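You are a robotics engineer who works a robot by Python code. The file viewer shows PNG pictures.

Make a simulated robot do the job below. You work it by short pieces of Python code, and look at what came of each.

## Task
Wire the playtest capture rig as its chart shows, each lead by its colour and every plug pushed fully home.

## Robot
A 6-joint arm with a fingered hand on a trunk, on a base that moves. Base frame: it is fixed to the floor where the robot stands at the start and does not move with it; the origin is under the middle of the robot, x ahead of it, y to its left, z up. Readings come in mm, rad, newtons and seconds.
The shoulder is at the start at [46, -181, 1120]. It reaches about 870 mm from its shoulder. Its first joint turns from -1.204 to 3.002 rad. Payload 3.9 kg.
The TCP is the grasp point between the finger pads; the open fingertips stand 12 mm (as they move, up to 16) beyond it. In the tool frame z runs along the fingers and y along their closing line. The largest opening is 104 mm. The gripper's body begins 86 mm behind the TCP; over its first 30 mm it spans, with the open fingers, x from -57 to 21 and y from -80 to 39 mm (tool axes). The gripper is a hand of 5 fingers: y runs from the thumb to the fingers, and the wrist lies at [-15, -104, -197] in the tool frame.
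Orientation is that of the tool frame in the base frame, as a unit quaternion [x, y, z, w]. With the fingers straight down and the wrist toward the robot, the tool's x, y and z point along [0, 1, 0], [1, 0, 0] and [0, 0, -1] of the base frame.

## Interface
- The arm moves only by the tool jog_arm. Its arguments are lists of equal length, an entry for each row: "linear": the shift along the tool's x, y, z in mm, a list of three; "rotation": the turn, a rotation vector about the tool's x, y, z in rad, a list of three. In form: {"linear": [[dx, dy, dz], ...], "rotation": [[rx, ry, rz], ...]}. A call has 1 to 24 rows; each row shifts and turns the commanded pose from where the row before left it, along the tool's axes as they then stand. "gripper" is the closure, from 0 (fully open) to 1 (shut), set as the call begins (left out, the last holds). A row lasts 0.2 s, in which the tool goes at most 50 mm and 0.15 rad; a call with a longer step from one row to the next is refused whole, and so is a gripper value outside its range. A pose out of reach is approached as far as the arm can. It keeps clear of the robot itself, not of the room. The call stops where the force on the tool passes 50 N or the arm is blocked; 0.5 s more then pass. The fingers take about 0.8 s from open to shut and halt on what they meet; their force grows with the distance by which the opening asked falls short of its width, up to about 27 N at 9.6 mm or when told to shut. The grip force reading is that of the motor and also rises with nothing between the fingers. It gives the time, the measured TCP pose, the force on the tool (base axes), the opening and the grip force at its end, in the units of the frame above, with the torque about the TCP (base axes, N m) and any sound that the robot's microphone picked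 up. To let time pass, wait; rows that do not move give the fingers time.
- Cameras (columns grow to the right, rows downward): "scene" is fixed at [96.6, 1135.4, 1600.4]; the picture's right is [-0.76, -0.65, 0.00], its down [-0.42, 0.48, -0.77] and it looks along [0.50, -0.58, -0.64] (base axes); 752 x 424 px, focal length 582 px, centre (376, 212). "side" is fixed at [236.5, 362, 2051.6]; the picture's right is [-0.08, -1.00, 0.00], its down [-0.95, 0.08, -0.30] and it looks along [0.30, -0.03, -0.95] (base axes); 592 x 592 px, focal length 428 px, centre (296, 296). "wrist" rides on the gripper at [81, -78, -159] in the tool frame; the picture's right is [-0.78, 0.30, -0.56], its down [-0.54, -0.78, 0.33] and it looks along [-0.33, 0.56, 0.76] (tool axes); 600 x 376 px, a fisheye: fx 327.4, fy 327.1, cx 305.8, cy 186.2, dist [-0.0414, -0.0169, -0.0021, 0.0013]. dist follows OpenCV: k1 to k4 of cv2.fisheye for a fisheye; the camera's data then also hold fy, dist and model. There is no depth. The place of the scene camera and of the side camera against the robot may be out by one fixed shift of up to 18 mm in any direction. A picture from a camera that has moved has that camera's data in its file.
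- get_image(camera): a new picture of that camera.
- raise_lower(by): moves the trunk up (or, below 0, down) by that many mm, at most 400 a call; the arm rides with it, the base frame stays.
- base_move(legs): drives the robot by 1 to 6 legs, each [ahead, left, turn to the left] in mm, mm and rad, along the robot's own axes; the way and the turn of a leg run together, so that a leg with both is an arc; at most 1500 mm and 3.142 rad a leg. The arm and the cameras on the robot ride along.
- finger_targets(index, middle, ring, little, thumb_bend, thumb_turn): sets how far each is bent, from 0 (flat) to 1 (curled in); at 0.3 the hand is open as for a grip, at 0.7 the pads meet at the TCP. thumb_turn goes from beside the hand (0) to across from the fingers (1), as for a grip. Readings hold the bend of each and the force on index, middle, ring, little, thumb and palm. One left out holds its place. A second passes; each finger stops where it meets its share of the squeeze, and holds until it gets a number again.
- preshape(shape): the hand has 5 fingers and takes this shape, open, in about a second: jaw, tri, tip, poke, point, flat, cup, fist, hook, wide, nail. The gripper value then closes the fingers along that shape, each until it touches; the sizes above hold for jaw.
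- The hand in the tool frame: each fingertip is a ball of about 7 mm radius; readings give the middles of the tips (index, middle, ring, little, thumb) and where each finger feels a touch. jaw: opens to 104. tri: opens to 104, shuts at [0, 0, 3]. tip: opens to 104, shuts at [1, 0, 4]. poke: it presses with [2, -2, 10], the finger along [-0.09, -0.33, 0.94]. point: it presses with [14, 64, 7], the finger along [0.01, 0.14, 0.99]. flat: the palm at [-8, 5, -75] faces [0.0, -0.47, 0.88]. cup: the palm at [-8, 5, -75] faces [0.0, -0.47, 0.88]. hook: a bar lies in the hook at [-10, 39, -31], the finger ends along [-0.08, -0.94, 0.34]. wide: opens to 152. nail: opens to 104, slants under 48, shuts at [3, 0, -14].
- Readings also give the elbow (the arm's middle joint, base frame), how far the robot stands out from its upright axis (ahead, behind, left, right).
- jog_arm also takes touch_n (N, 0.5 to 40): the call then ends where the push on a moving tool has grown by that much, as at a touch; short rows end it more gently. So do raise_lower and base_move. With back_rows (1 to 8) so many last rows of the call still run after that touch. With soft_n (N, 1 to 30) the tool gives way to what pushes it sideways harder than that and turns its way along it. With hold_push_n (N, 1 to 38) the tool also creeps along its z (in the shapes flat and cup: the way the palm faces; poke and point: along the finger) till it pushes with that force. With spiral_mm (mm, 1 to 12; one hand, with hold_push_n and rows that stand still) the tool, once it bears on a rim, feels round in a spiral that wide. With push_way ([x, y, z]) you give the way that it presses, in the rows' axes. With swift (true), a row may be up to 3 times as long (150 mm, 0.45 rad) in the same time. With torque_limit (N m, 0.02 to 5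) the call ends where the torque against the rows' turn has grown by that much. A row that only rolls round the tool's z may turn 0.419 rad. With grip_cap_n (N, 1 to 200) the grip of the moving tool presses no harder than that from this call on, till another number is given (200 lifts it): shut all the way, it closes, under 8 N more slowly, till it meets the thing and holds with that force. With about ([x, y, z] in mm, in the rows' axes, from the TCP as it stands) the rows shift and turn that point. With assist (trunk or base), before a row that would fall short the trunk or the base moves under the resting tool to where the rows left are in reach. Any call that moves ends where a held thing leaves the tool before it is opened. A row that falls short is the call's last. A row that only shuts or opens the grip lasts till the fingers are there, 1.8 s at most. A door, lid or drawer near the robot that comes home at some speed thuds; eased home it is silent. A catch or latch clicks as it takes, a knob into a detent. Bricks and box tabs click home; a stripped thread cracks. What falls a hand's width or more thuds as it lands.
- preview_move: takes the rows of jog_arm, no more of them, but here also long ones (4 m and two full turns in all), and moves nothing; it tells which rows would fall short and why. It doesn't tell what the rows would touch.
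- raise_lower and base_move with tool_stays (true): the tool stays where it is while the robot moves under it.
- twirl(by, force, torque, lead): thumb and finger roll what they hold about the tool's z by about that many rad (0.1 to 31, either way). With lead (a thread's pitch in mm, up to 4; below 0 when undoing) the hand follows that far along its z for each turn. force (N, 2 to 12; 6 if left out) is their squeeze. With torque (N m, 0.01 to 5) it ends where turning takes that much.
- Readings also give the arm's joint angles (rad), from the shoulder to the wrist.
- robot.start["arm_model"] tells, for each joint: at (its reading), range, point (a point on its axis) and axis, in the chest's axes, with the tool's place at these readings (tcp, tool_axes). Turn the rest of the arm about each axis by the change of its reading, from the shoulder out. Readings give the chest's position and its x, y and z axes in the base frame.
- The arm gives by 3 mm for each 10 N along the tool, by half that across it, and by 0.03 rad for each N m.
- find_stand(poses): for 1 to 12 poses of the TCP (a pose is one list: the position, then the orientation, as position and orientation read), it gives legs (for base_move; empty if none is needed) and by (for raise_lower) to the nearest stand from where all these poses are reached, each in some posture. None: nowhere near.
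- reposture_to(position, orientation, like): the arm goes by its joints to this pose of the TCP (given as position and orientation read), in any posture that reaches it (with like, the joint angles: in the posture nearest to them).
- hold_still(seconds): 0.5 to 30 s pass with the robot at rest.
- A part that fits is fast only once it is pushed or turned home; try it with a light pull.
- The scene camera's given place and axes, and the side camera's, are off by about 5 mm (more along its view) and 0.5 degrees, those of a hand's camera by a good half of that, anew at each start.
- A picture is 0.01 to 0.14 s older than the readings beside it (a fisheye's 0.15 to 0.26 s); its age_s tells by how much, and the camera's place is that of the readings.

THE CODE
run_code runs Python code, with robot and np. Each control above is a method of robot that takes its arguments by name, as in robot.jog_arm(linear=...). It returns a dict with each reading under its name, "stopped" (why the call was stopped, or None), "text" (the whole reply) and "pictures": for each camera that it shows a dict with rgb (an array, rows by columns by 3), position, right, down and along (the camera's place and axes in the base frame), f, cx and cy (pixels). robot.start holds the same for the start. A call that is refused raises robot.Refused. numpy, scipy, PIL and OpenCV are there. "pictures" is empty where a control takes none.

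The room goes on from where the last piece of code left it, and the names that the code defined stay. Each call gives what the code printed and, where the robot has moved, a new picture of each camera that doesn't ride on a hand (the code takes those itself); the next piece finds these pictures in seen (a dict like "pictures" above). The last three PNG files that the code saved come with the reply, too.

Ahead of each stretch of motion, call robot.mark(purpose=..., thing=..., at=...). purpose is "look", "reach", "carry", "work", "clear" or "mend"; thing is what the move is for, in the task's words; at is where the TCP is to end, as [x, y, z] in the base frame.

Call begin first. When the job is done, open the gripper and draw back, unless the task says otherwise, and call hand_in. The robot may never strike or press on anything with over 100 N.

Request:
begin()

```text
The code runs in /workdir/runs/start0.
time_s: 0.0
position: [375.7, -268.9, 938.2]
orientation: [0.707, 0.707, 0.001, -0.001]
wrist_force: [0.0, 0.2, 0.1]
torque: [0.02, -0.01, 0.04]
width: 103.5
finger_force: 0.0
shape: jaw
bend: [0.3, 0.3, 0.3, 0.3, 0.3, 0.97]
finger forces: [0.0, 0.0, 0.1, 0.0, 0.0, 0.0]
fingertips: [[6.0, 57.6, 3.3], [-11.2, 59.1, 4.2], [-28.4, 58.9, -0.1], [-42.8, 57.5, -19.1], [-0.6, -59.2, 2.1]]
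joint angles: [0.271, 1.649, 0.0, 2.346, -1.899, 1.162, -2.278]
elbow: [72.4, -507.6, 1147.2]
trunk travel left (down, up): [-230.0, 227.0]
robot x, y, heading: [-0.0, -1.1, -0.001]
stands out: [453.0, 284.0, 284.0, 586.0]
chest position: [8.0, -4.0, 1124.9]
chest axes: [[0.9906, 0.0005, -0.1365], [0.0, 1.0, 0.0035], [0.1365, -0.0035, 0.9906]]
at 0 s; pictures: scene, side
```

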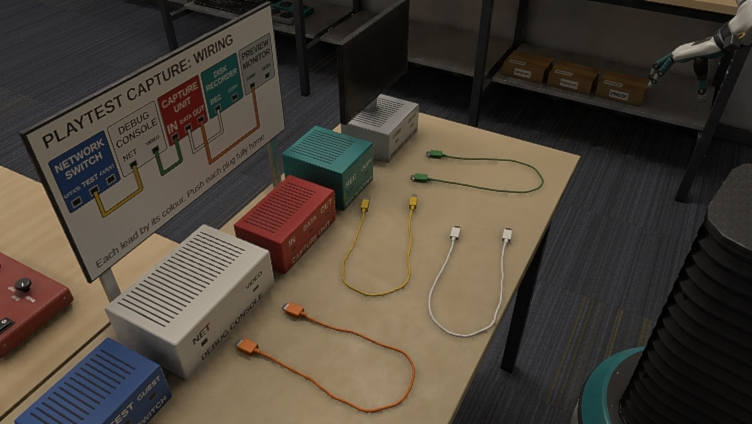

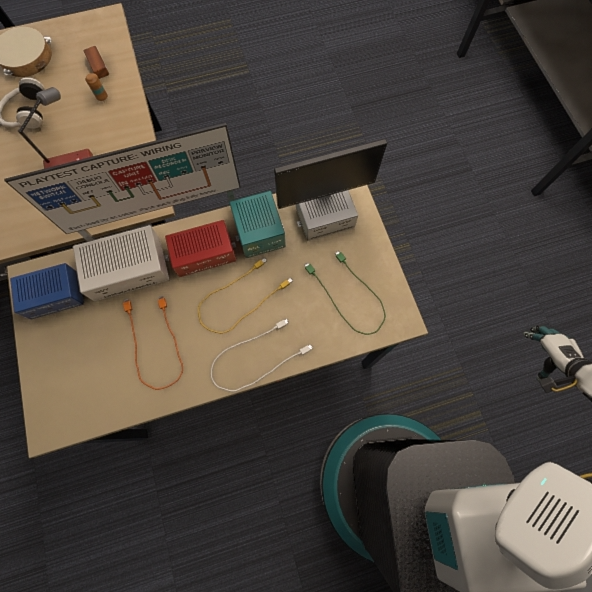

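```python
from PIL import Image
import os
print(os.getcwd())
st=robot.start
print(st.keys())
for k,v in st.items():
    if k not in('pictures','text'): print(k,v)
for c,p in st['pictures'].items():
    print(c,{k:v for k,v in p.items() if k!='rgb'})
def crop(p,box,s,name):
    im=Image.fromarray(p['rgb'] if isinstance(p,dict) else p).crop(box)
    im=im.resize((int(im.width*s),int(im.height*s)),Image.LANCZOS); im.save(name); return im
crop(st['pictures']['scene'],(10,0,300,290),4,'a.png')
crop(st['pictures']['scene'],(200,80,600,350),3.5,'b.png')
crop(st['pictures']['side'],(0,110,440,470),3,'c.png')
```

```text
/workdir/runs/start0
dict_keys(['stopped', 'text', 'time_s', 'position', 'orientation', 'wrist_force', 'torque', 'width', 'finger_force', 'shape', 'bend', 'finger forces', 'fingertips', 'joint angles', 'elbow', 'trunk travel left (down, up)', 'robot x, y, heading', 'stands out', 'chest position', 'chest axes', 'pictures', 'arm_model'])
stopped None
time_s 0.0
position [375.7, -268.9, 938.2]
orientation [0.707, 0.707, 0.001, -0.001]
wrist_force [0.0, 0.2, 0.1]
torque [0.02, -0.01, 0.04]
width 103.5
finger_force 0.0
shape jaw
bend [0.3, 0.3, 0.3, 0.3, 0.3, 0.97]
finger forces [0.0, 0.0, 0.1, 0.0, 0.0, 0.0]
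fingertips [[6.0, 57.6, 3.3], [-11.2, 59.1, 4.2], [-28.4, 58.9, -0.1], [-42.8, 57.5, -19.1], [-0.6, -59.2, 2.1]]
joint angles [0.271, 1.649, 0.0, 2.346, -1.899, 1.162, -2.278]
elbow [72.4, -507.6, 1147.2]
trunk travel left (down, up) [-230.0, 227.0]
robot x, y, heading [-0.0, -1.1, -0.001]
stands out [453.0, 284.0, 284.0, 586.0]
chest position [8.0, -4.0, 1124.9]
chest axes [[0.9906, 0.0005, -0.1365], [0.0, 1.0, 0.0035], [0.1365, -0.0035, 0.9906]]
arm_model {'at': [0.26965, 1.64881, 0.0, 2.34607, -1.89892, 1.16309, -2.27853], 'range': [[-1.15192, 2.96706], [-0.40143, 2.56563], [0.0, 0.0], [0.03491, 2.51327], [-2.86234, 2.86234], [-2.00713, 2.00713], [-3.00197, 3.00197]], 'point': [[38.8, -107.6, 1.3], [38.8, -177.3, 1.6], [36.7, -276.3, 9.4], [60.5, -507.2, 35.6], [148.4, -460.7, 56.0], [260.1, -276.9, 50.7], [298.9, -277.2, 11.7]], 'axis': [[-0.0005, -1.0, 0.0035], [-0.9636, -0.0005, -0.2673], [0.0, 0.0, 0.0], [-0.2664, 0.0814, 0.9604], [0.7031, 0.698, 0.1359], [-0.5383, 0.6473, -0.5397], [0.7053, -0.0045, -0.7089]], 'slides': [False, False, False, False, False, False, False], 'tcp': [390.5, -263.1, -130.5], 'tool_axes': [[0.0006, 1.0, -0.0058], [0.9906, 0.0002, 0.1367], [0.1367, -0.0058, -0.9906]]}
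scene {'position': array([  96.6, 1135.4, 1600.4]), 'right': array([-0.7565, -0.654 ,  0.    ]), 'down': array([-0.4161,  0.4814, -0.7715]), 'along': array([ 0.5045, -0.5836, -0.6363]), 'f': 582.5, 'cx': 376.0, 'cy': 212.0, 'age_s': 0.057}
wrist {'position': array([ 299.8, -189.4, 1097.8]), 'right': array([ 0.2972, -0.7775,  0.5542]), 'down': array([-0.7771, -0.5342, -0.3327]), 'along': array([ 0.5547, -0.3319, -0.763 ]), 'f': 327.4, 'cx': 305.8, 'cy': 186.2, 'fy': 327.1, 'dist': array([-0.0414, -0.0169, -0.0021,  0.0013]), 'model': 'fisheye', 'age_s': 0.203}
side {'position': array([ 236.5,  362. , 2051.6]), 'right': array([-0.0842, -0.9964,  0.    ]), 'down': array([-0.9496,  0.0802, -0.3029]), 'along': array([ 0.3018, -0.0255, -0.953 ]), 'f': 427.5, 'cx': 296.0, 'cy': 296.0, 'age_s': 0.056}
at 0 s; pictures: a.png, b.png, c.png
```

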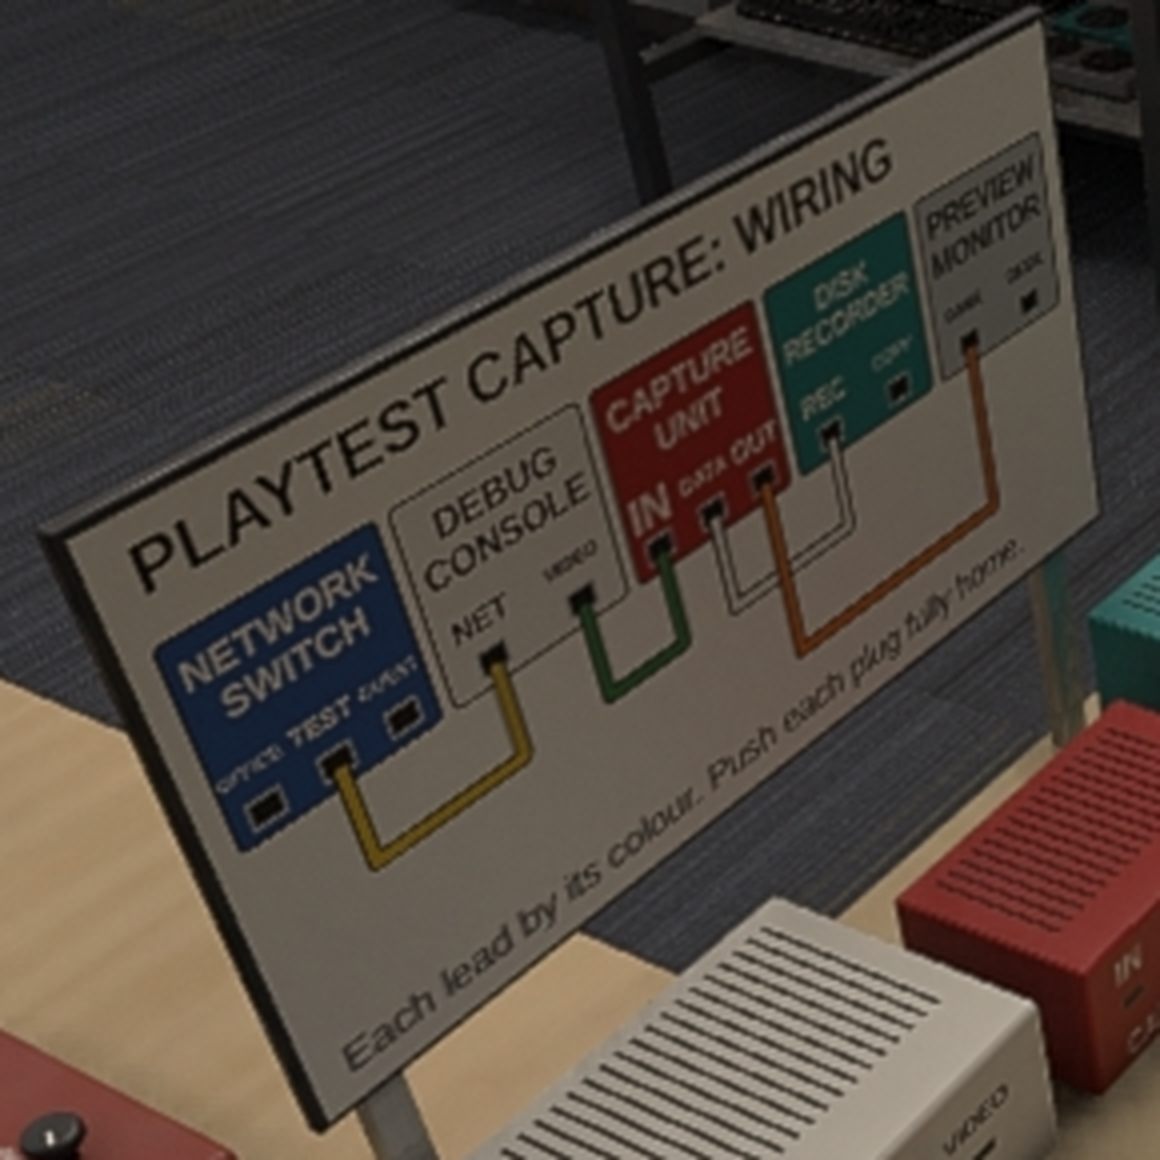

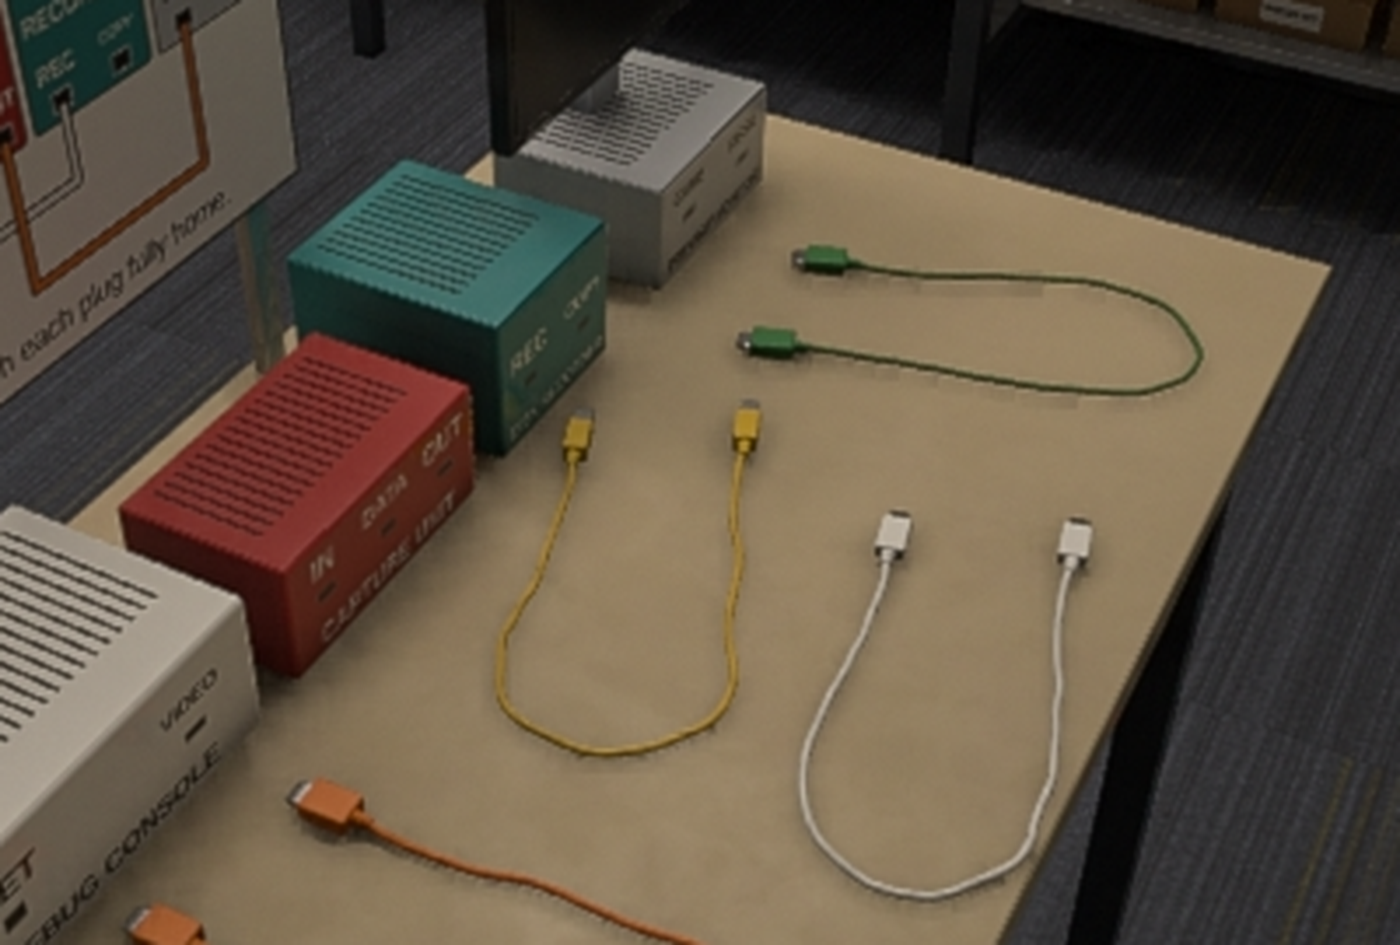

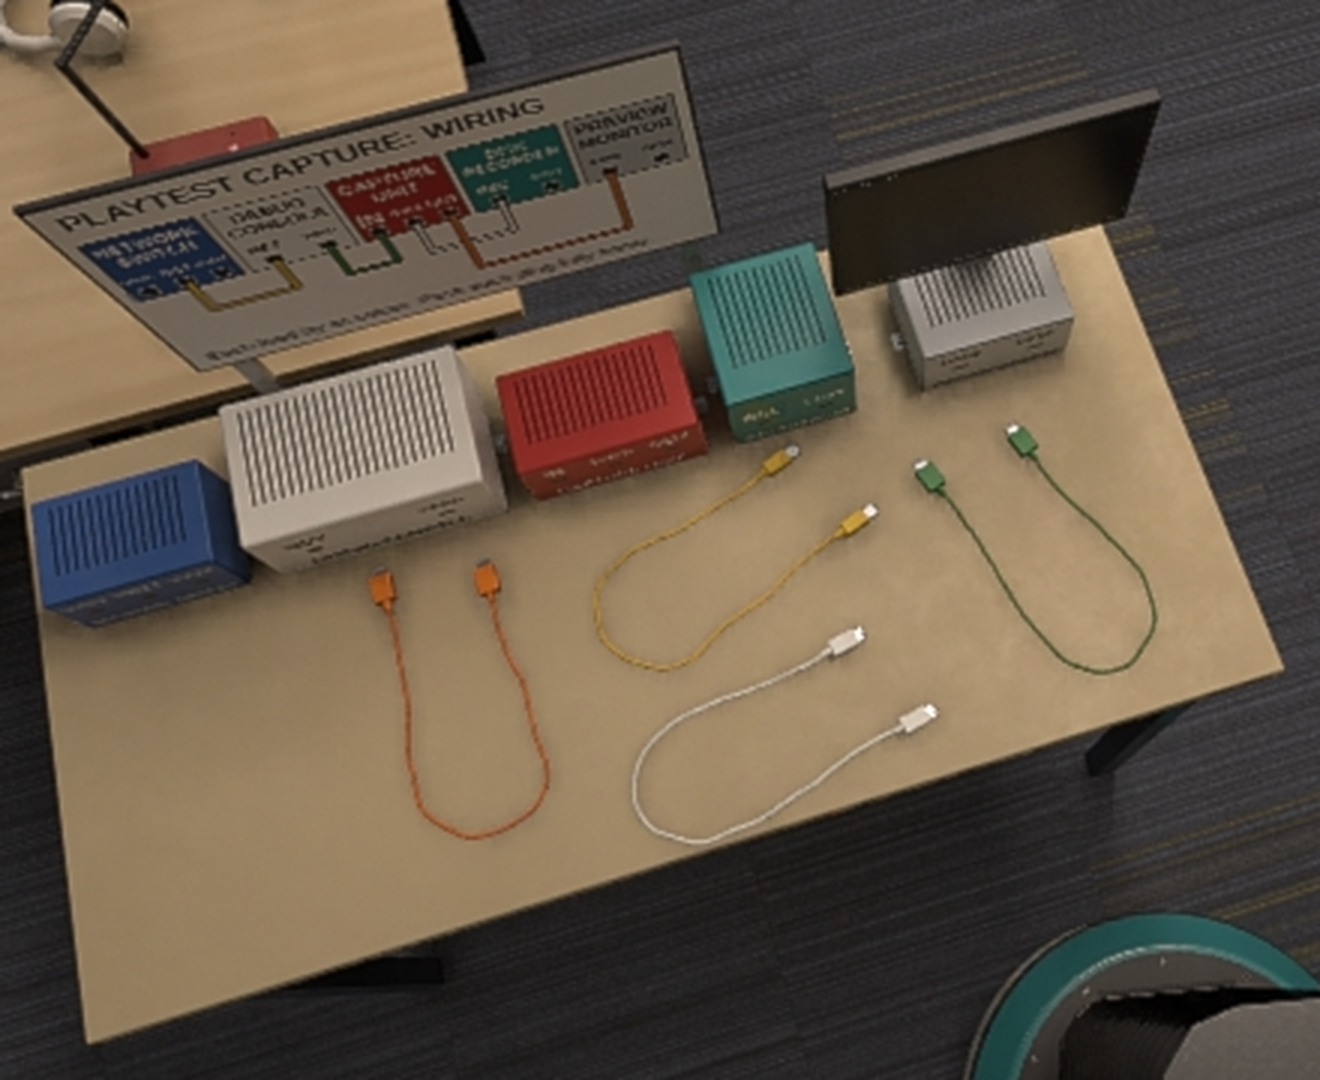

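```python
import cv2
from scipy.spatial.transform import Rotation as Rot
def grab(cam,n=1):
    ims=[];p=None
    for i in range(n):
        r=robot.get_image(camera=cam)
        p=r['pictures'][cam] if 'pictures' in r else r
        ims.append(p['rgb'].astype(float))
    p=dict(p); p['rgb']=np.clip(np.mean(ims,0),0,255).astype(np.uint8); p['f32']=np.mean(ims,0)
    return p
r=robot.get_image(camera='scene'); print(r.keys())
S0=grab('scene',8); D0=grab('side',8); W0=grab('wrist',1)
def crop(p,box,s,name,gain=1.0,grid=0,gamma=1.0):
    a=p['rgb'] if isinstance(p,dict) else p
    x0,y0,x1,y1=box
    a=np.clip(255*(a[y0:y1,x0:x1].astype(float)/255)**gamma*gain,0,255).astype(np.uint8)
    a=cv2.resize(a,None,fx=s,fy=s,interpolation=cv2.INTER_CUBIC)
    a=np.ascontiguousarray(a)
    if grid:
        for x in range((x0//grid+1)*grid,x1,grid):
            X=int((x-x0+0.5)*s); cv2.line(a,(X,0),(X,8),(255,255,0),1); cv2.putText(a,str(x),(X-12,20),cv2.FONT_HERSHEY_SIMPLEX,0.4,(255,255,0),1)
        for y in range((y0//grid+1)*grid,y1,grid):
            Y=int((y-y0+0.5)*s); cv2.line(a,(0,Y),(8,Y),(255,255,0),1); cv2.putText(a,str(y),(10,Y+4),cv2.FONT_HERSHEY_SIMPLEX,0.4,(255,255,0),1)
    if name: Image.fromarray(a).save(name)
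    return a
crop(S0,(0,220,300,424),5,'a.png',1.4,20)
crop(S0,(230,85,450,285),6,'b.png',1.4,20)
crop(W0,(0,0,600,376),2,'c.png',1.2,50)
```

```text
dict_keys(['stopped', 'text', 'taken', 'pictures'])
at 0 s; pictures: a.png, b.png, c.png
```

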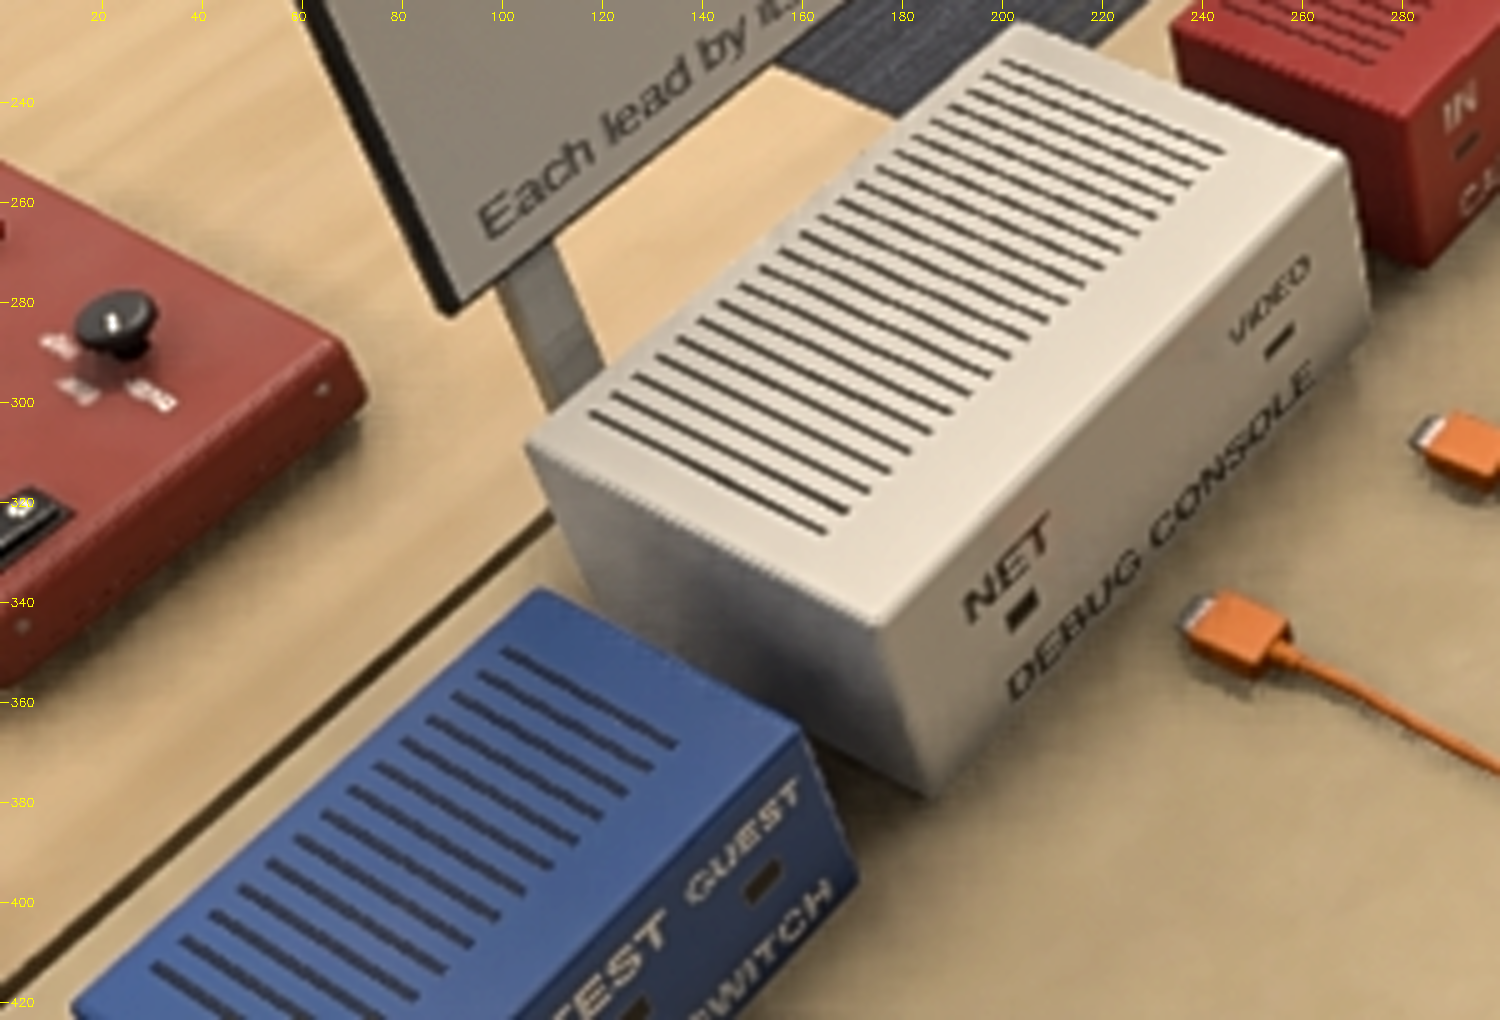

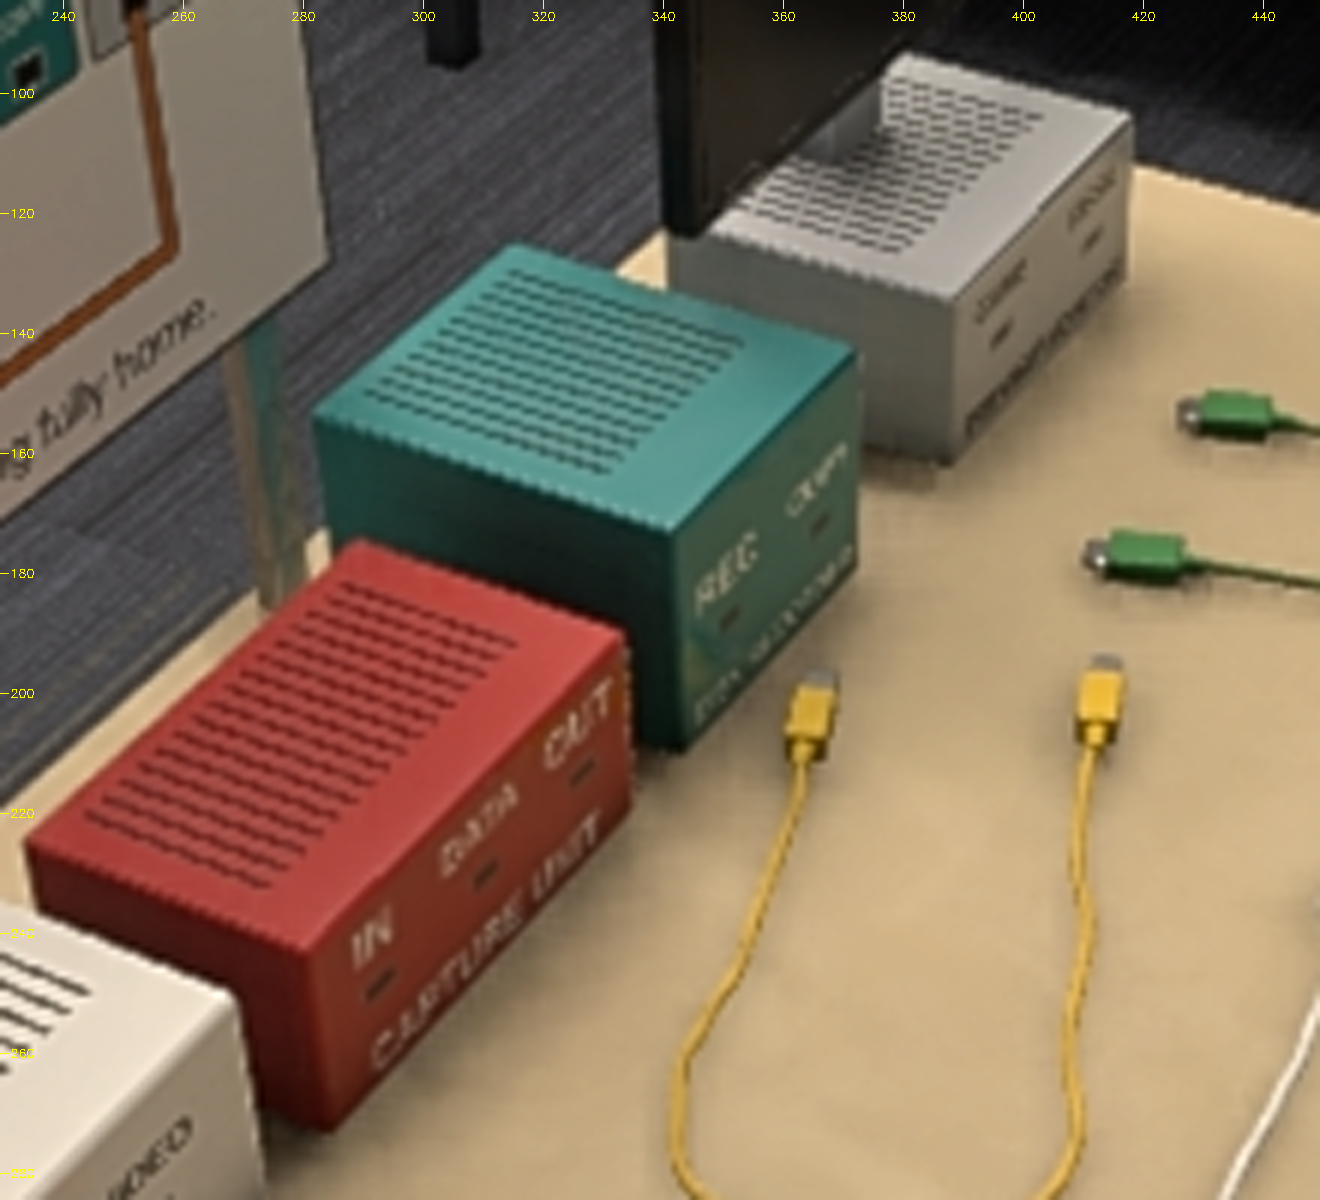

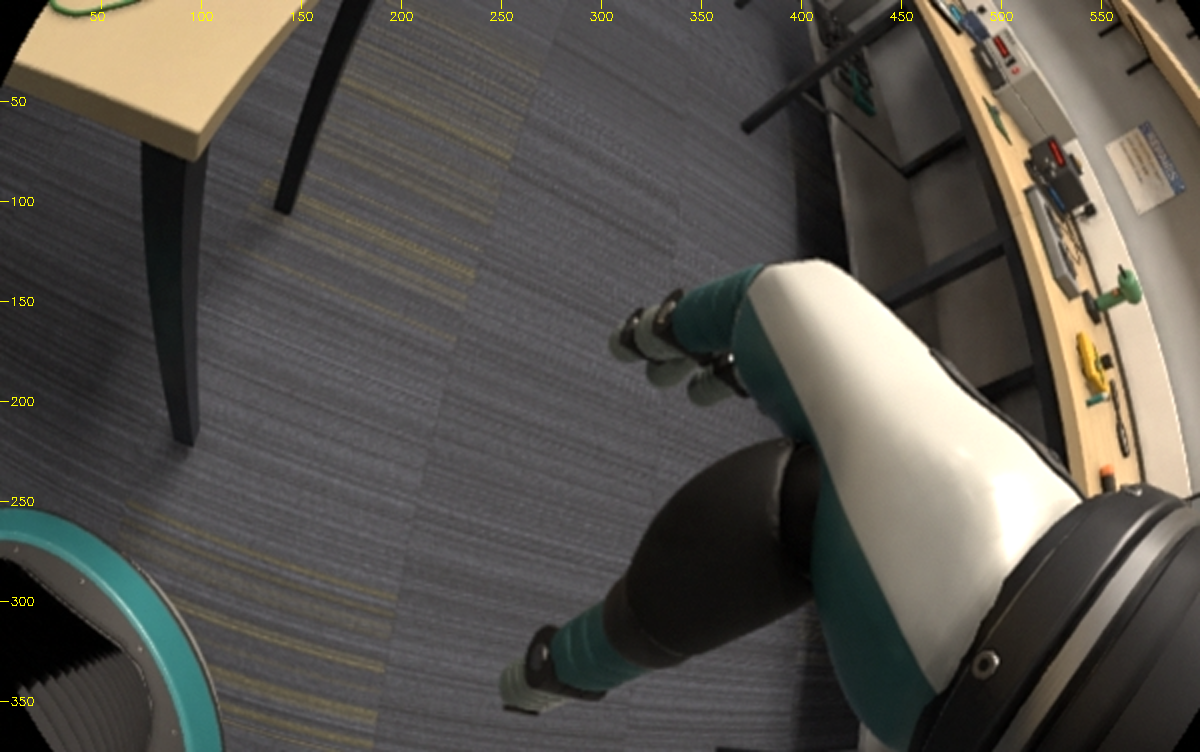

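```python
crop(D0,(0,210,220,400),6,'a.png',1.3,20)
crop(D0,(190,180,440,400),6,'b.png',1.3,20)
crop(S0,(220,120,600,424),4,'c.png',1.3,20)
```

```text
at 0 s; pictures: a.png, b.png, c.png
```

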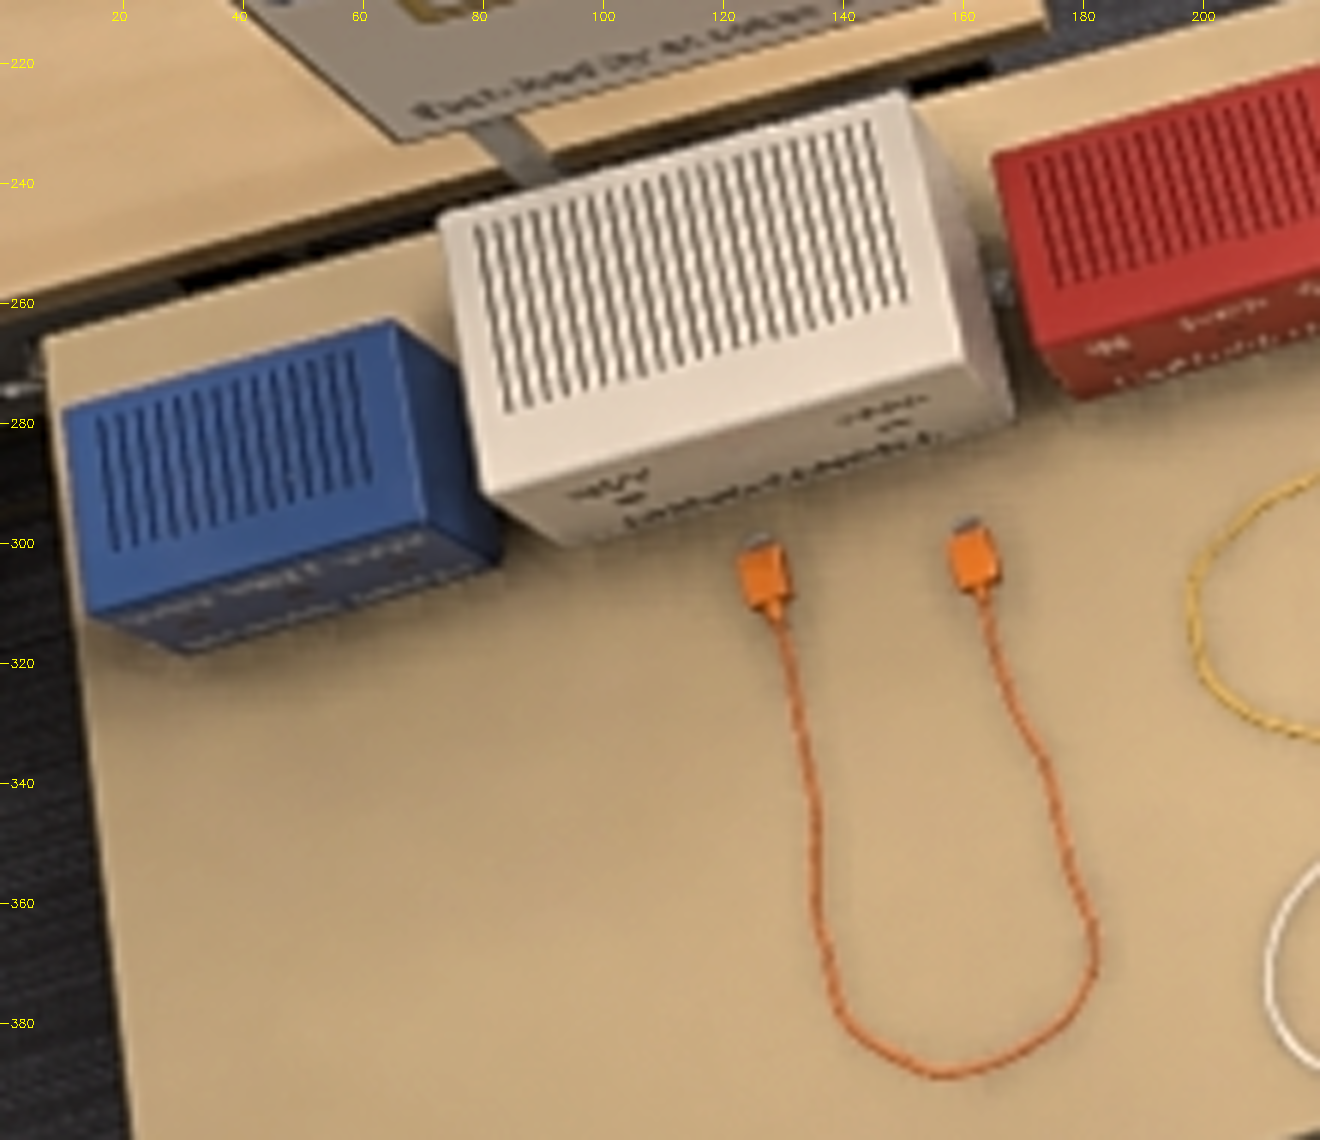

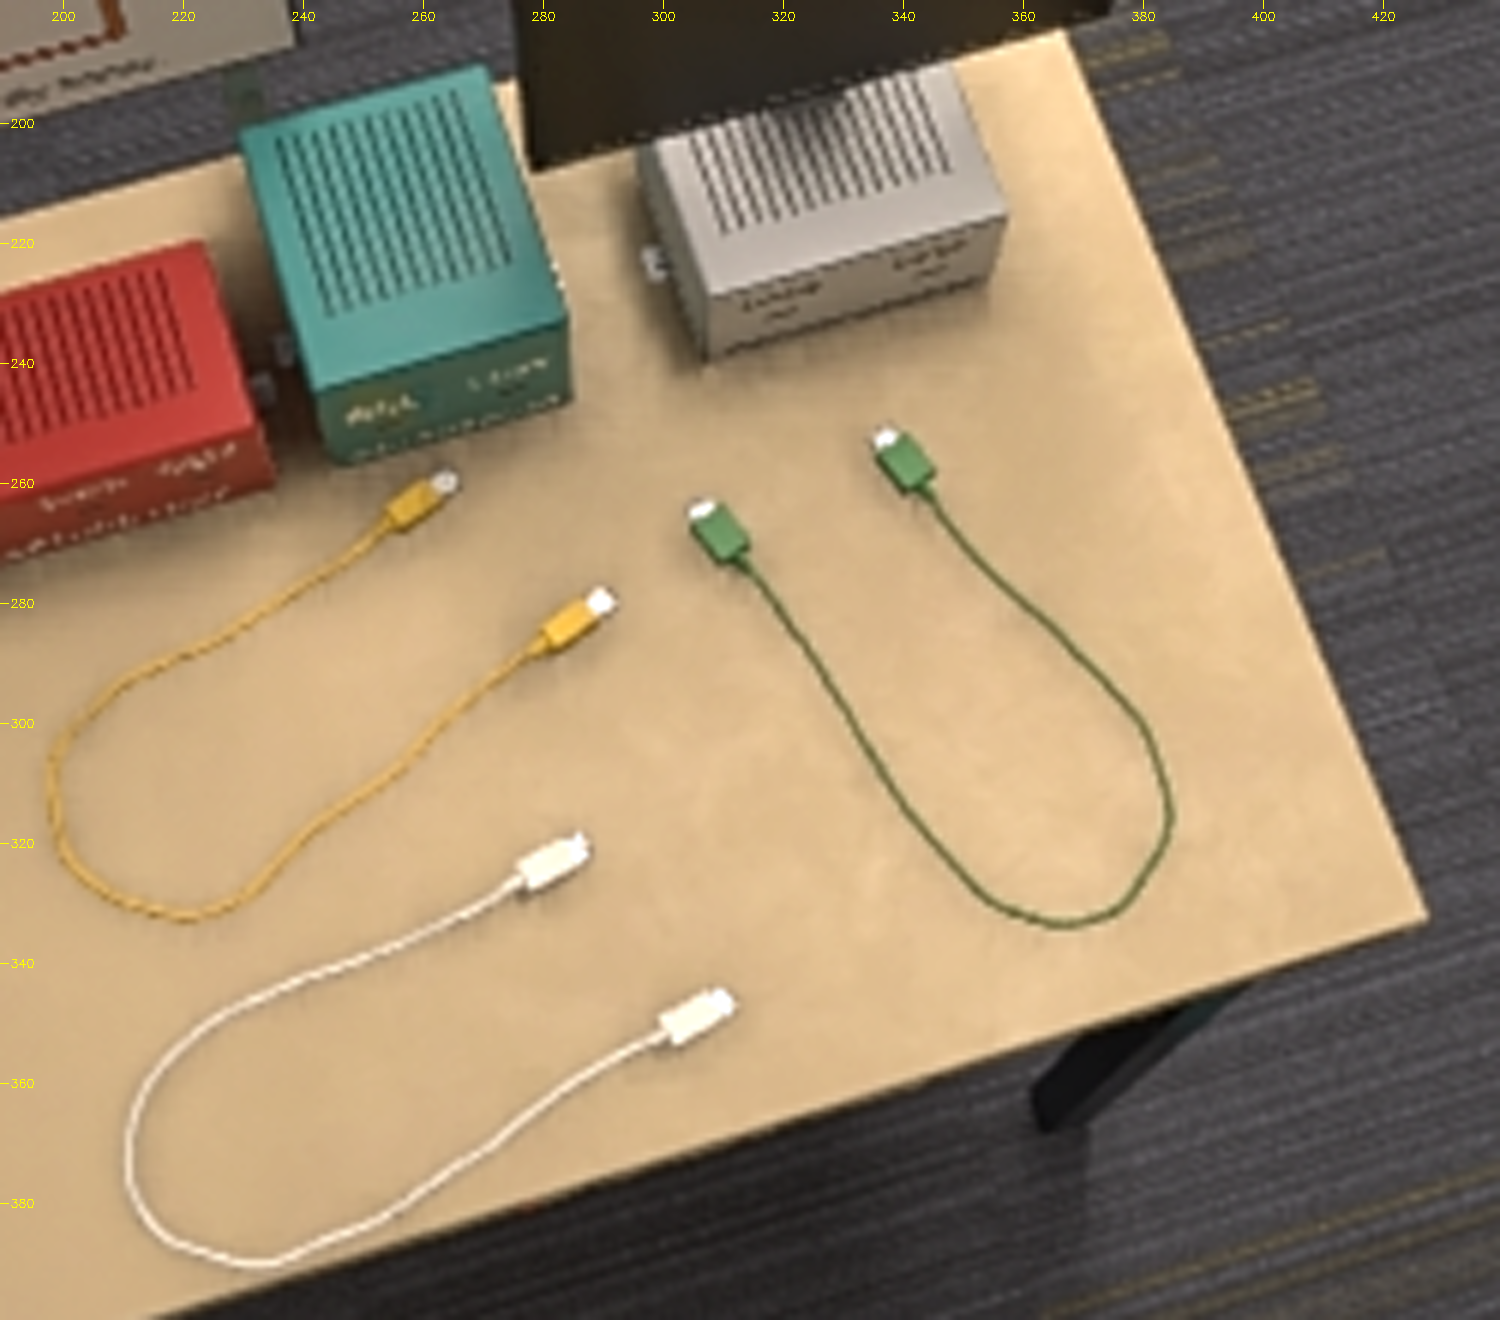

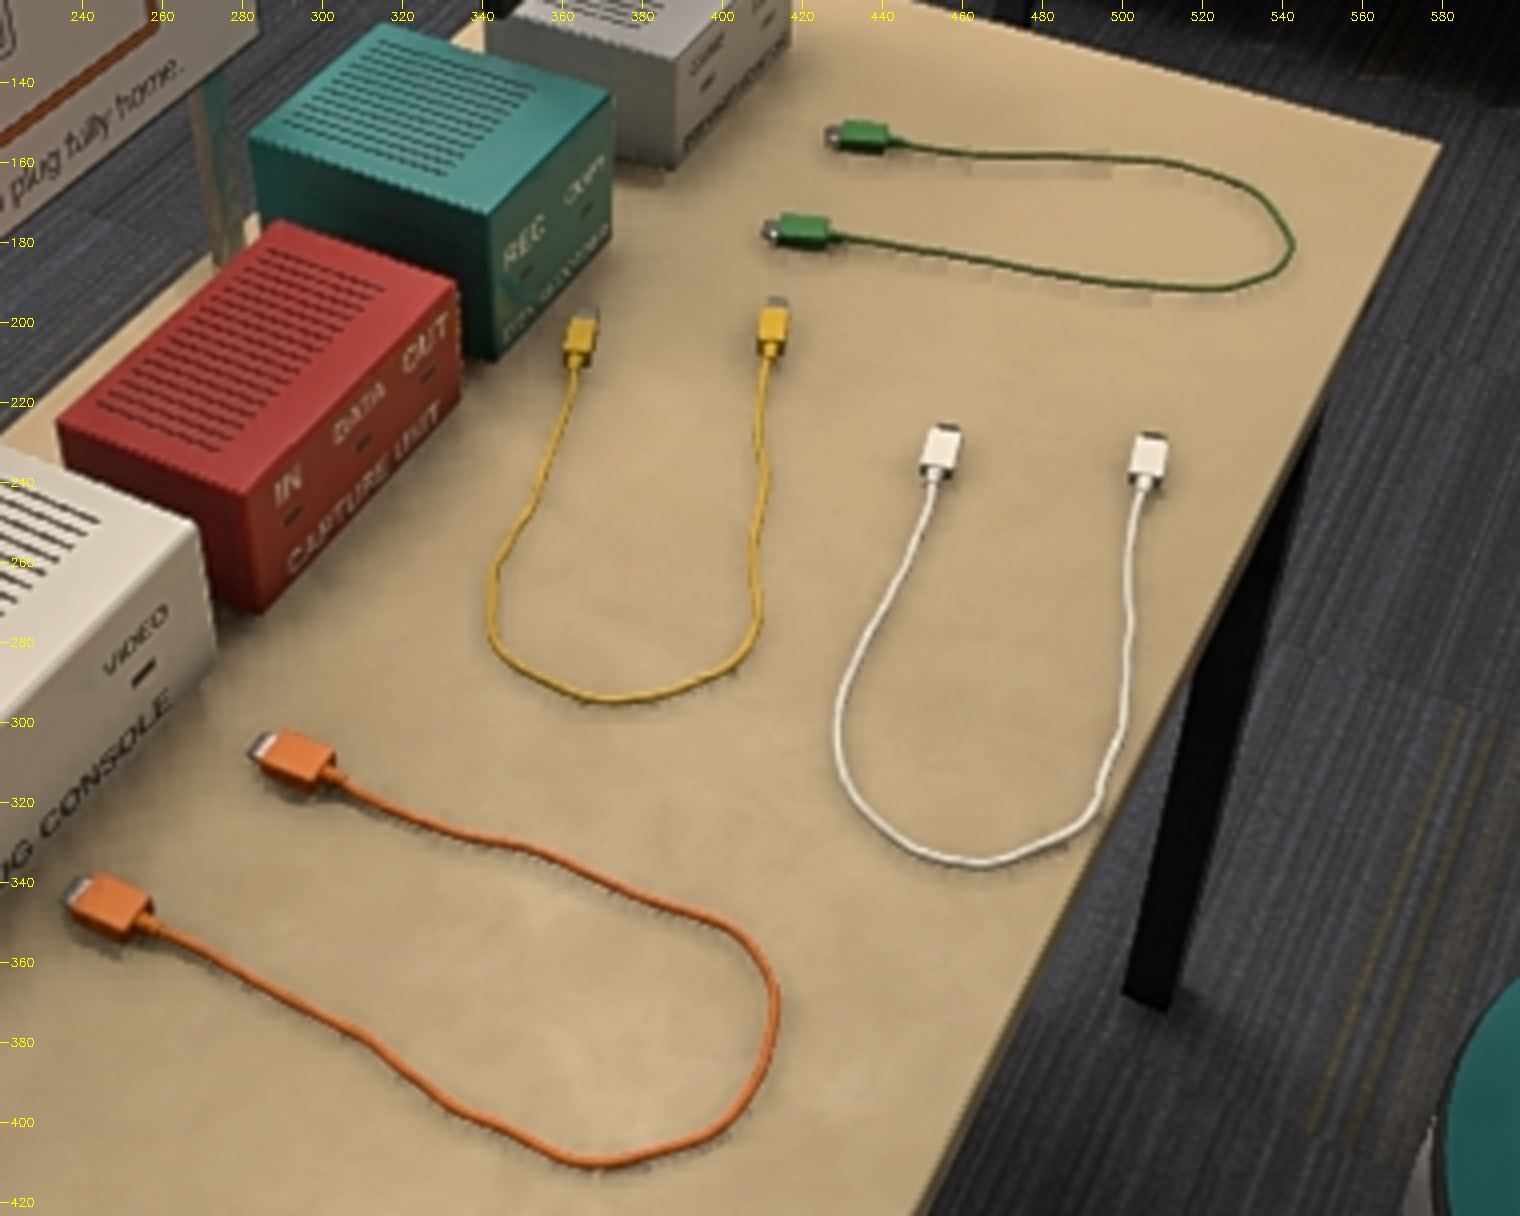

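```python
np.set_printoptions(precision=2,suppress=True,linewidth=150)
def ray(p,uv):
    u,v=uv
    if p.get('model')=='fisheye':
        xd=(u-p['cx'])/p['f']; yd=(v-p['cy'])/p['fy']; td=np.hypot(xd,yd); k=p['dist']; t=td
        for i in range(20):
            t=t-(t*(1+k[0]*t**2+k[1]*t**4+k[2]*t**6+k[3]*t**8)-td)/(1+3*k[0]*t**2+5*k[1]*t**4+7*k[2]*t**6+9*k[3]*t**8)
        s=np.sin(t)/max(td,1e-9); d=np.array([xd*s,yd*s,np.cos(t)])
    else:
        d=np.array([(u-p['cx'])/p['f'],(v-p['cy'])/p['f'],1.])
    d=d[0]*np.array(p['right'])+d[1]*np.array(p['down'])+d[2]*np.array(p['along'])
    return np.array(p['position'],float),d/np.linalg.norm(d)
def proj(p,X):
    X=np.asarray(X,float); d=X-np.array(p['position']); c=np.stack([d@np.array(p['right']),d@np.array(p['down']),d@np.array(p['along'])],-1)
    if p.get('model')=='fisheye':
        r=np.hypot(c[...,0],c[...,1]); t=np.arctan2(r,c[...,2]); k=p['dist']; td=t*(1+k[0]*t**2+k[1]*t**4+k[2]*t**6+k[3]*t**8)
        return np.stack([p['cx']+p['f']*td*c[...,0]/r,p['cy']+p['fy']*td*c[...,1]/r],-1)
    return np.stack([p['cx']+p['f']*c[...,0]/c[...,2],p['cy']+p['f']*c[...,1]/c[...,2]],-1)
def tri(obs):
    A=np.zeros((3,3));b=np.zeros(3);rs=[]
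    for p,uv in obs:
        o,d=ray(p,uv);M=np.eye(3)-np.outer(d,d);A+=M;b+=M@o;rs.append((o,M))
    X=np.linalg.solve(A,b)
    return X,[round(float(np.linalg.norm(M@(X-o))),2) for o,M in rs]
def onz(p,uv,z):
    o,d=ray(p,uv); return o+d*(z-o[2])/d[2]
sA=lambda x,y:(0+x/5,220+y/5); sB=lambda x,y:(230+x/6,85+y/6); sC=lambda x,y:(220+x/4,120+y/4)
dA=lambda x,y:(0+x/6,210+y/6); dB=lambda x,y:(190+x/6,180+y/6)
M={
'table_FR':(sC(1442,145),dB(1429,916)),
'blue_BR_top':(sA(541,587),dA(392,319)),
'blue_BL_top':(sA(71,1005),dA(63,411)),
'blue_FR_top':(sA(802,725),dA(427,524)),
'blue_FR_bot':(sA(861,880),dA(502,565)),
'con_BL_top':(sA(525,443),dA(438,216)),
'con_BR_top':(sA(1021,20),dA(903,89)),
'con_FL_top':(sA(877,625),dA(486,495)),
'con_FR_top':(sA(1343,153),dA(962,361)),
'con_FL_bot':(sA(930,799),dA(567,549)),
'con_FR_bot':(sA(1372,330),dA(1015,420)),
'red_BL_top':(sB(24,843),dA(992,157)),
'red_BR_top':(sB(356,537),dB(203,240)),
'red_FL_top':(sB(303,953),dA(1040,346)),
'red_FR_top':(sB(626,632),dB(252,398)),
'red_FL_bot':(sB(329,1133),dA(1082,402)),
'red_FR_bot':(sB(634,803),dB(275,484)),
'teal_BL_top':(sB(313,411),dB(240,132)),
'teal_BR_top':(sB(517,242),dB(486,65)),
'teal_FL_top':(sB(672,531),dB(312,389)),
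'teal_FR_top':(sB(859,349),dB(567,314)),
'teal_FL_bot':(sB(682,753),dB(338,466)),
'teal_FR_bot':(sB(859,568),dB(573,400)),
'mon_FL_top':(sB(953,298),dB(711,294)),
'mon_FR_top':(sB(1132,115),dB(1008,208)),
'mon_FL_bot':(sB(950,463),dB(708,361)),
'mon_FR_bot':(sB(1127,282),dB(987,283)),
'GUEST':(sA(763,882),dA(405,559)),
'NET':(sA(1022,611),dA(630,498)),
'VIDEO':(sA(1279,342),dA(896,424)),
'IN':(sB(381,985),dA(1122,358)),
'DATA':(sB(486,875),dB(90,504)),
'OUT':(sB(582,773),dB(205,474)),
'REC':(sB(730,617),dB(388,426)),
'COPY':(sB(820,525),dB(513,389)),
'GAME':(sB(1001,334),dB(781,314)),
'DESK':(sB(1092,239),dB(931,271)),
'o1':(sC(112,902),dA(765,572)),
'o2':(sC(296,752),dA(973,556)),
'y1':(sC(580,335),dB(414,503)),
'y2':(sC(773,323),dB(567,623)),
'w1':(sC(941,448),dB(548,864)),
'w2':(sC(1149,456),dB(691,1018)),
'g1':(sC(804,226),dB(722,534)),
'g2':(sC(863,131),dB(905,461)),
}
P={}
for k,(a,b) in M.items():
    P[k],e=tri([(S0,a),(D0,b)]); print(k,P[k],e)
```

```text
table_FR [479.85 -46.71 826.63] [0.2, 0.2]
blue_BR_top [751.05 981.76 912.33] [0.32, 0.32]
blue_BL_top [ 716.48 1131.86  914.28] [0.07, 0.07]
blue_FR_top [647.75 958.6  912.98] [1.83, 1.83]
blue_FR_bot [649.57 959.23 836.46] [0.6, 0.6]
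con_BL_top [798.09 958.45 921.11] [1.24, 1.24]
con_BR_top [848.3  738.04 919.64] [0.89, 0.89]
con_FL_top [655.83 927.44 921.12] [0.83, 0.83]
con_FR_top [704.86 708.71 920.3 ] [1.32, 1.32]
con_FL_bot [656.53 928.68 836.13] [1.9, 1.9]
con_FR_bot [706.24 708.18 832.38] [0.64, 0.64]
red_BL_top [814.88 698.43 908.32] [0.28, 0.28]
red_BR_top [853.79 525.8  909.08] [1.2, 1.2]
red_FL_top [714.48 675.42 907.15] [0.93, 0.93]
red_FR_top [759.92 501.9  906.58] [6.35, 6.35]
red_FL_bot [714.07 674.97 832.  ] [1.48, 1.48]
red_FR_bot [750.78 503.82 835.23] [0.27, 0.27]
teal_BL_top [899.92 502.26 928.52] [0.01, 0.01]
teal_BR_top [926.35 378.45 929.15] [0.51, 0.51]
teal_FL_top [758.07 473.04 928.79] [0.29, 0.29]
teal_FR_top [786.7  348.27 927.22] [1.47, 1.47]
teal_FL_bot [759.07 471.47 832.66] [0.24, 0.24]
teal_FR_bot [785.87 348.19 830.92] [0.37, 0.37]
mon_FL_top [801.77 276.89 908.02] [0.69, 0.69]
mon_FR_top [835.48 125.18 908.75] [1.19, 1.19]
mon_FL_bot [801.18 276.75 833.63] [0.04, 0.04]
mon_FR_bot [832.99 125.95 832.06] [1.18, 1.18]
GUEST [643.06 986.68 874.49] [0.03, 0.03]
NET [665.3  881.03 874.68] [0.47, 0.47]
VIDEO [693.79 754.77 872.51] [0.82, 0.82]
IN [719.63 644.96 869.97] [0.33, 0.33]
DATA [731.01 590.51 872.51] [0.8, 0.8]
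OUT [743.48 533.89 871.46] [0.0, 0.0]
REC [761.52 442.1  873.37] [0.7, 0.7]
COPY [777.14 378.43 870.64] [0.25, 0.25]
GAME [806.47 240.28 872.1 ] [0.32, 0.32]
DESK [824.02 161.57 871.68] [0.1, 0.1]
o1 [633.28 827.63 841.28] [0.44, 0.44]
o2 [633.5  725.93 842.45] [1.44, 1.44]
y1 [732.58 433.54 841.13] [0.89, 0.89]
y2 [661.54 361.13 842.41] [1.12, 1.12]
w1 [540.79 379.91 837.27] [1.64, 1.64]
w2 [459.92 317.39 836.89] [1.87, 1.87]
g1 [703.41 279.41 840.11] [1.24, 1.24]
g2 [734.69 182.51 840.63] [0.87, 0.87]
at 0 s; pictures: none, as the robot has not moved
```

```python
socks=['GUEST','NET','VIDEO','IN','DATA','OUT','REC','COPY','GAME','DESK']
A=np.array([P[k][:2] for k in socks]); c=A.mean(0); _,_,Vt=np.linalg.svd(A-c); vv=Vt[0]*np.sign(Vt[0][1]); 
TH=np.arctan2(-vv[0],vv[1]); print('heading',np.degrees(TH))
RT=Rot.from_euler('z',TH).as_matrix()
toT=lambda X:np.asarray(X,float)@RT
toB=lambda X:np.asarray(X,float)@RT.T
for k in P: print(k,toT(P[k]))
# monitor screen, chart
print('scr BL',toT(tri([(S0,sB(690,236)),(D0,dB(535,171))])[0]))
print('scr TL',toT(tri([(S0,(342,41)),(D0,(275.5,171))])[0]))
print('scr TR',toT(tri([(S0,(409,-3)),(D0,(386,143))])[0]))
print('chart BL',toT(tri([(S0,sA(455,315)),(D0,dA(402,143))])[0]))
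print('chart BR',toT(tri([(S0,sB(329,262)),(D0,dB(297,45))])[0]))
for uv in [(29,458),(428,332.6),(7,266),(367,185)]: print('table',toT(onz(D0,uv,831)))
for uv in [(365,368),(147,432),(147,437)]: print('leg foot',toT(onz(D0,uv,0)))
print('leg foot s',toT(onz(S0,(508,371),0)))
crop(D0,(280,380,592,592),4,'a.png',1.8,20)
crop(S0,(520,0,752,424),3,'b.png',2,20)
```

```text
heading 12.378907621442602
table_FR [ 458.68 -148.5   826.63]
blue_BR_top [944.05 797.92 912.33]
blue_BL_top [942.47 951.95 914.28]
blue_FR_top [838.19 797.45 912.98]
blue_FR_bot [840.1  797.68 836.46]
con_BL_top [985.   765.08 921.11]
con_BR_top [986.8  539.02 919.64]
con_FL_top [839.4  765.28 921.12]
con_FR_top [840.41 541.13 920.3 ]
con_FL_bot [840.35 766.34 836.13]
con_FR_bot [841.64 540.31 832.38]
red_BL_top [945.66 507.5  908.32]
red_BR_top [946.66 330.54 909.08]
red_FL_top [842.67 506.55 907.15]
red_FR_top [849.85 327.33 906.58]
red_FL_bot [842.17 506.2  832.  ]
red_FR_bot [841.33 331.16 835.23]
teal_BL_top [986.67 297.66 928.52]
teal_BR_top [985.94 171.06 929.15]
teal_FL_top [841.85 299.53 928.79]
teal_FR_top [843.07 171.52 927.22]
teal_FL_bot [842.49 297.78 832.66]
teal_FR_bot [842.25 171.63 830.92]
mon_FL_top [842.48  98.57 908.02]
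mon_FR_top [842.9  -56.84 908.75]
mon_FL_bot [841.88  98.57 833.63]
mon_FR_bot [840.63 -55.55 832.06]
GUEST [839.63 825.88 874.49]
NET [838.7  717.93 874.68]
VIDEO [839.46 588.49 872.51]
IN [841.16 475.69 869.97]
DATA [840.6  420.07 872.51]
OUT [840.65 362.09 871.46]
REC [838.59 268.57 873.37]
COPY [840.2  203.03 870.64]
GAME [839.23  61.81 872.1 ]
DESK [839.5  -18.84 871.68]
o1 [795.98 672.63 841.28]
o2 [774.4  573.24 842.45]
y1 [808.49 266.41 841.13]
y2 [723.58 210.92 842.41]
w1 [609.66 255.14 837.27]
w2 [517.27 211.42 836.89]
g1 [746.95 122.12 840.11]
g2 [756.74  20.76 840.63]
scr BL [911.82 167.42 950.22]
scr TL [ 910.67  169.5  1138.14]
scr TR [ 909.06 -122.77 1133.56]
chart BL [1003.14  759.16  962.45]
chart BR [1003.39  259.4   962.83]
table [ 456.21 1004.52  831.  ]
table [ 458.27 -146.49  831.  ]
table [1033.31 1005.5   831.  ]
table [ 973.87 -145.85  831.  ]
leg foot [488.93 -98.23   0.  ]
leg foot [509.65 953.92   0.  ]
leg foot [488.22 958.15   0.  ]
leg foot s [ 499.66 -108.84    0.  ]
at 0 s; pictures: a.png, b.png
```

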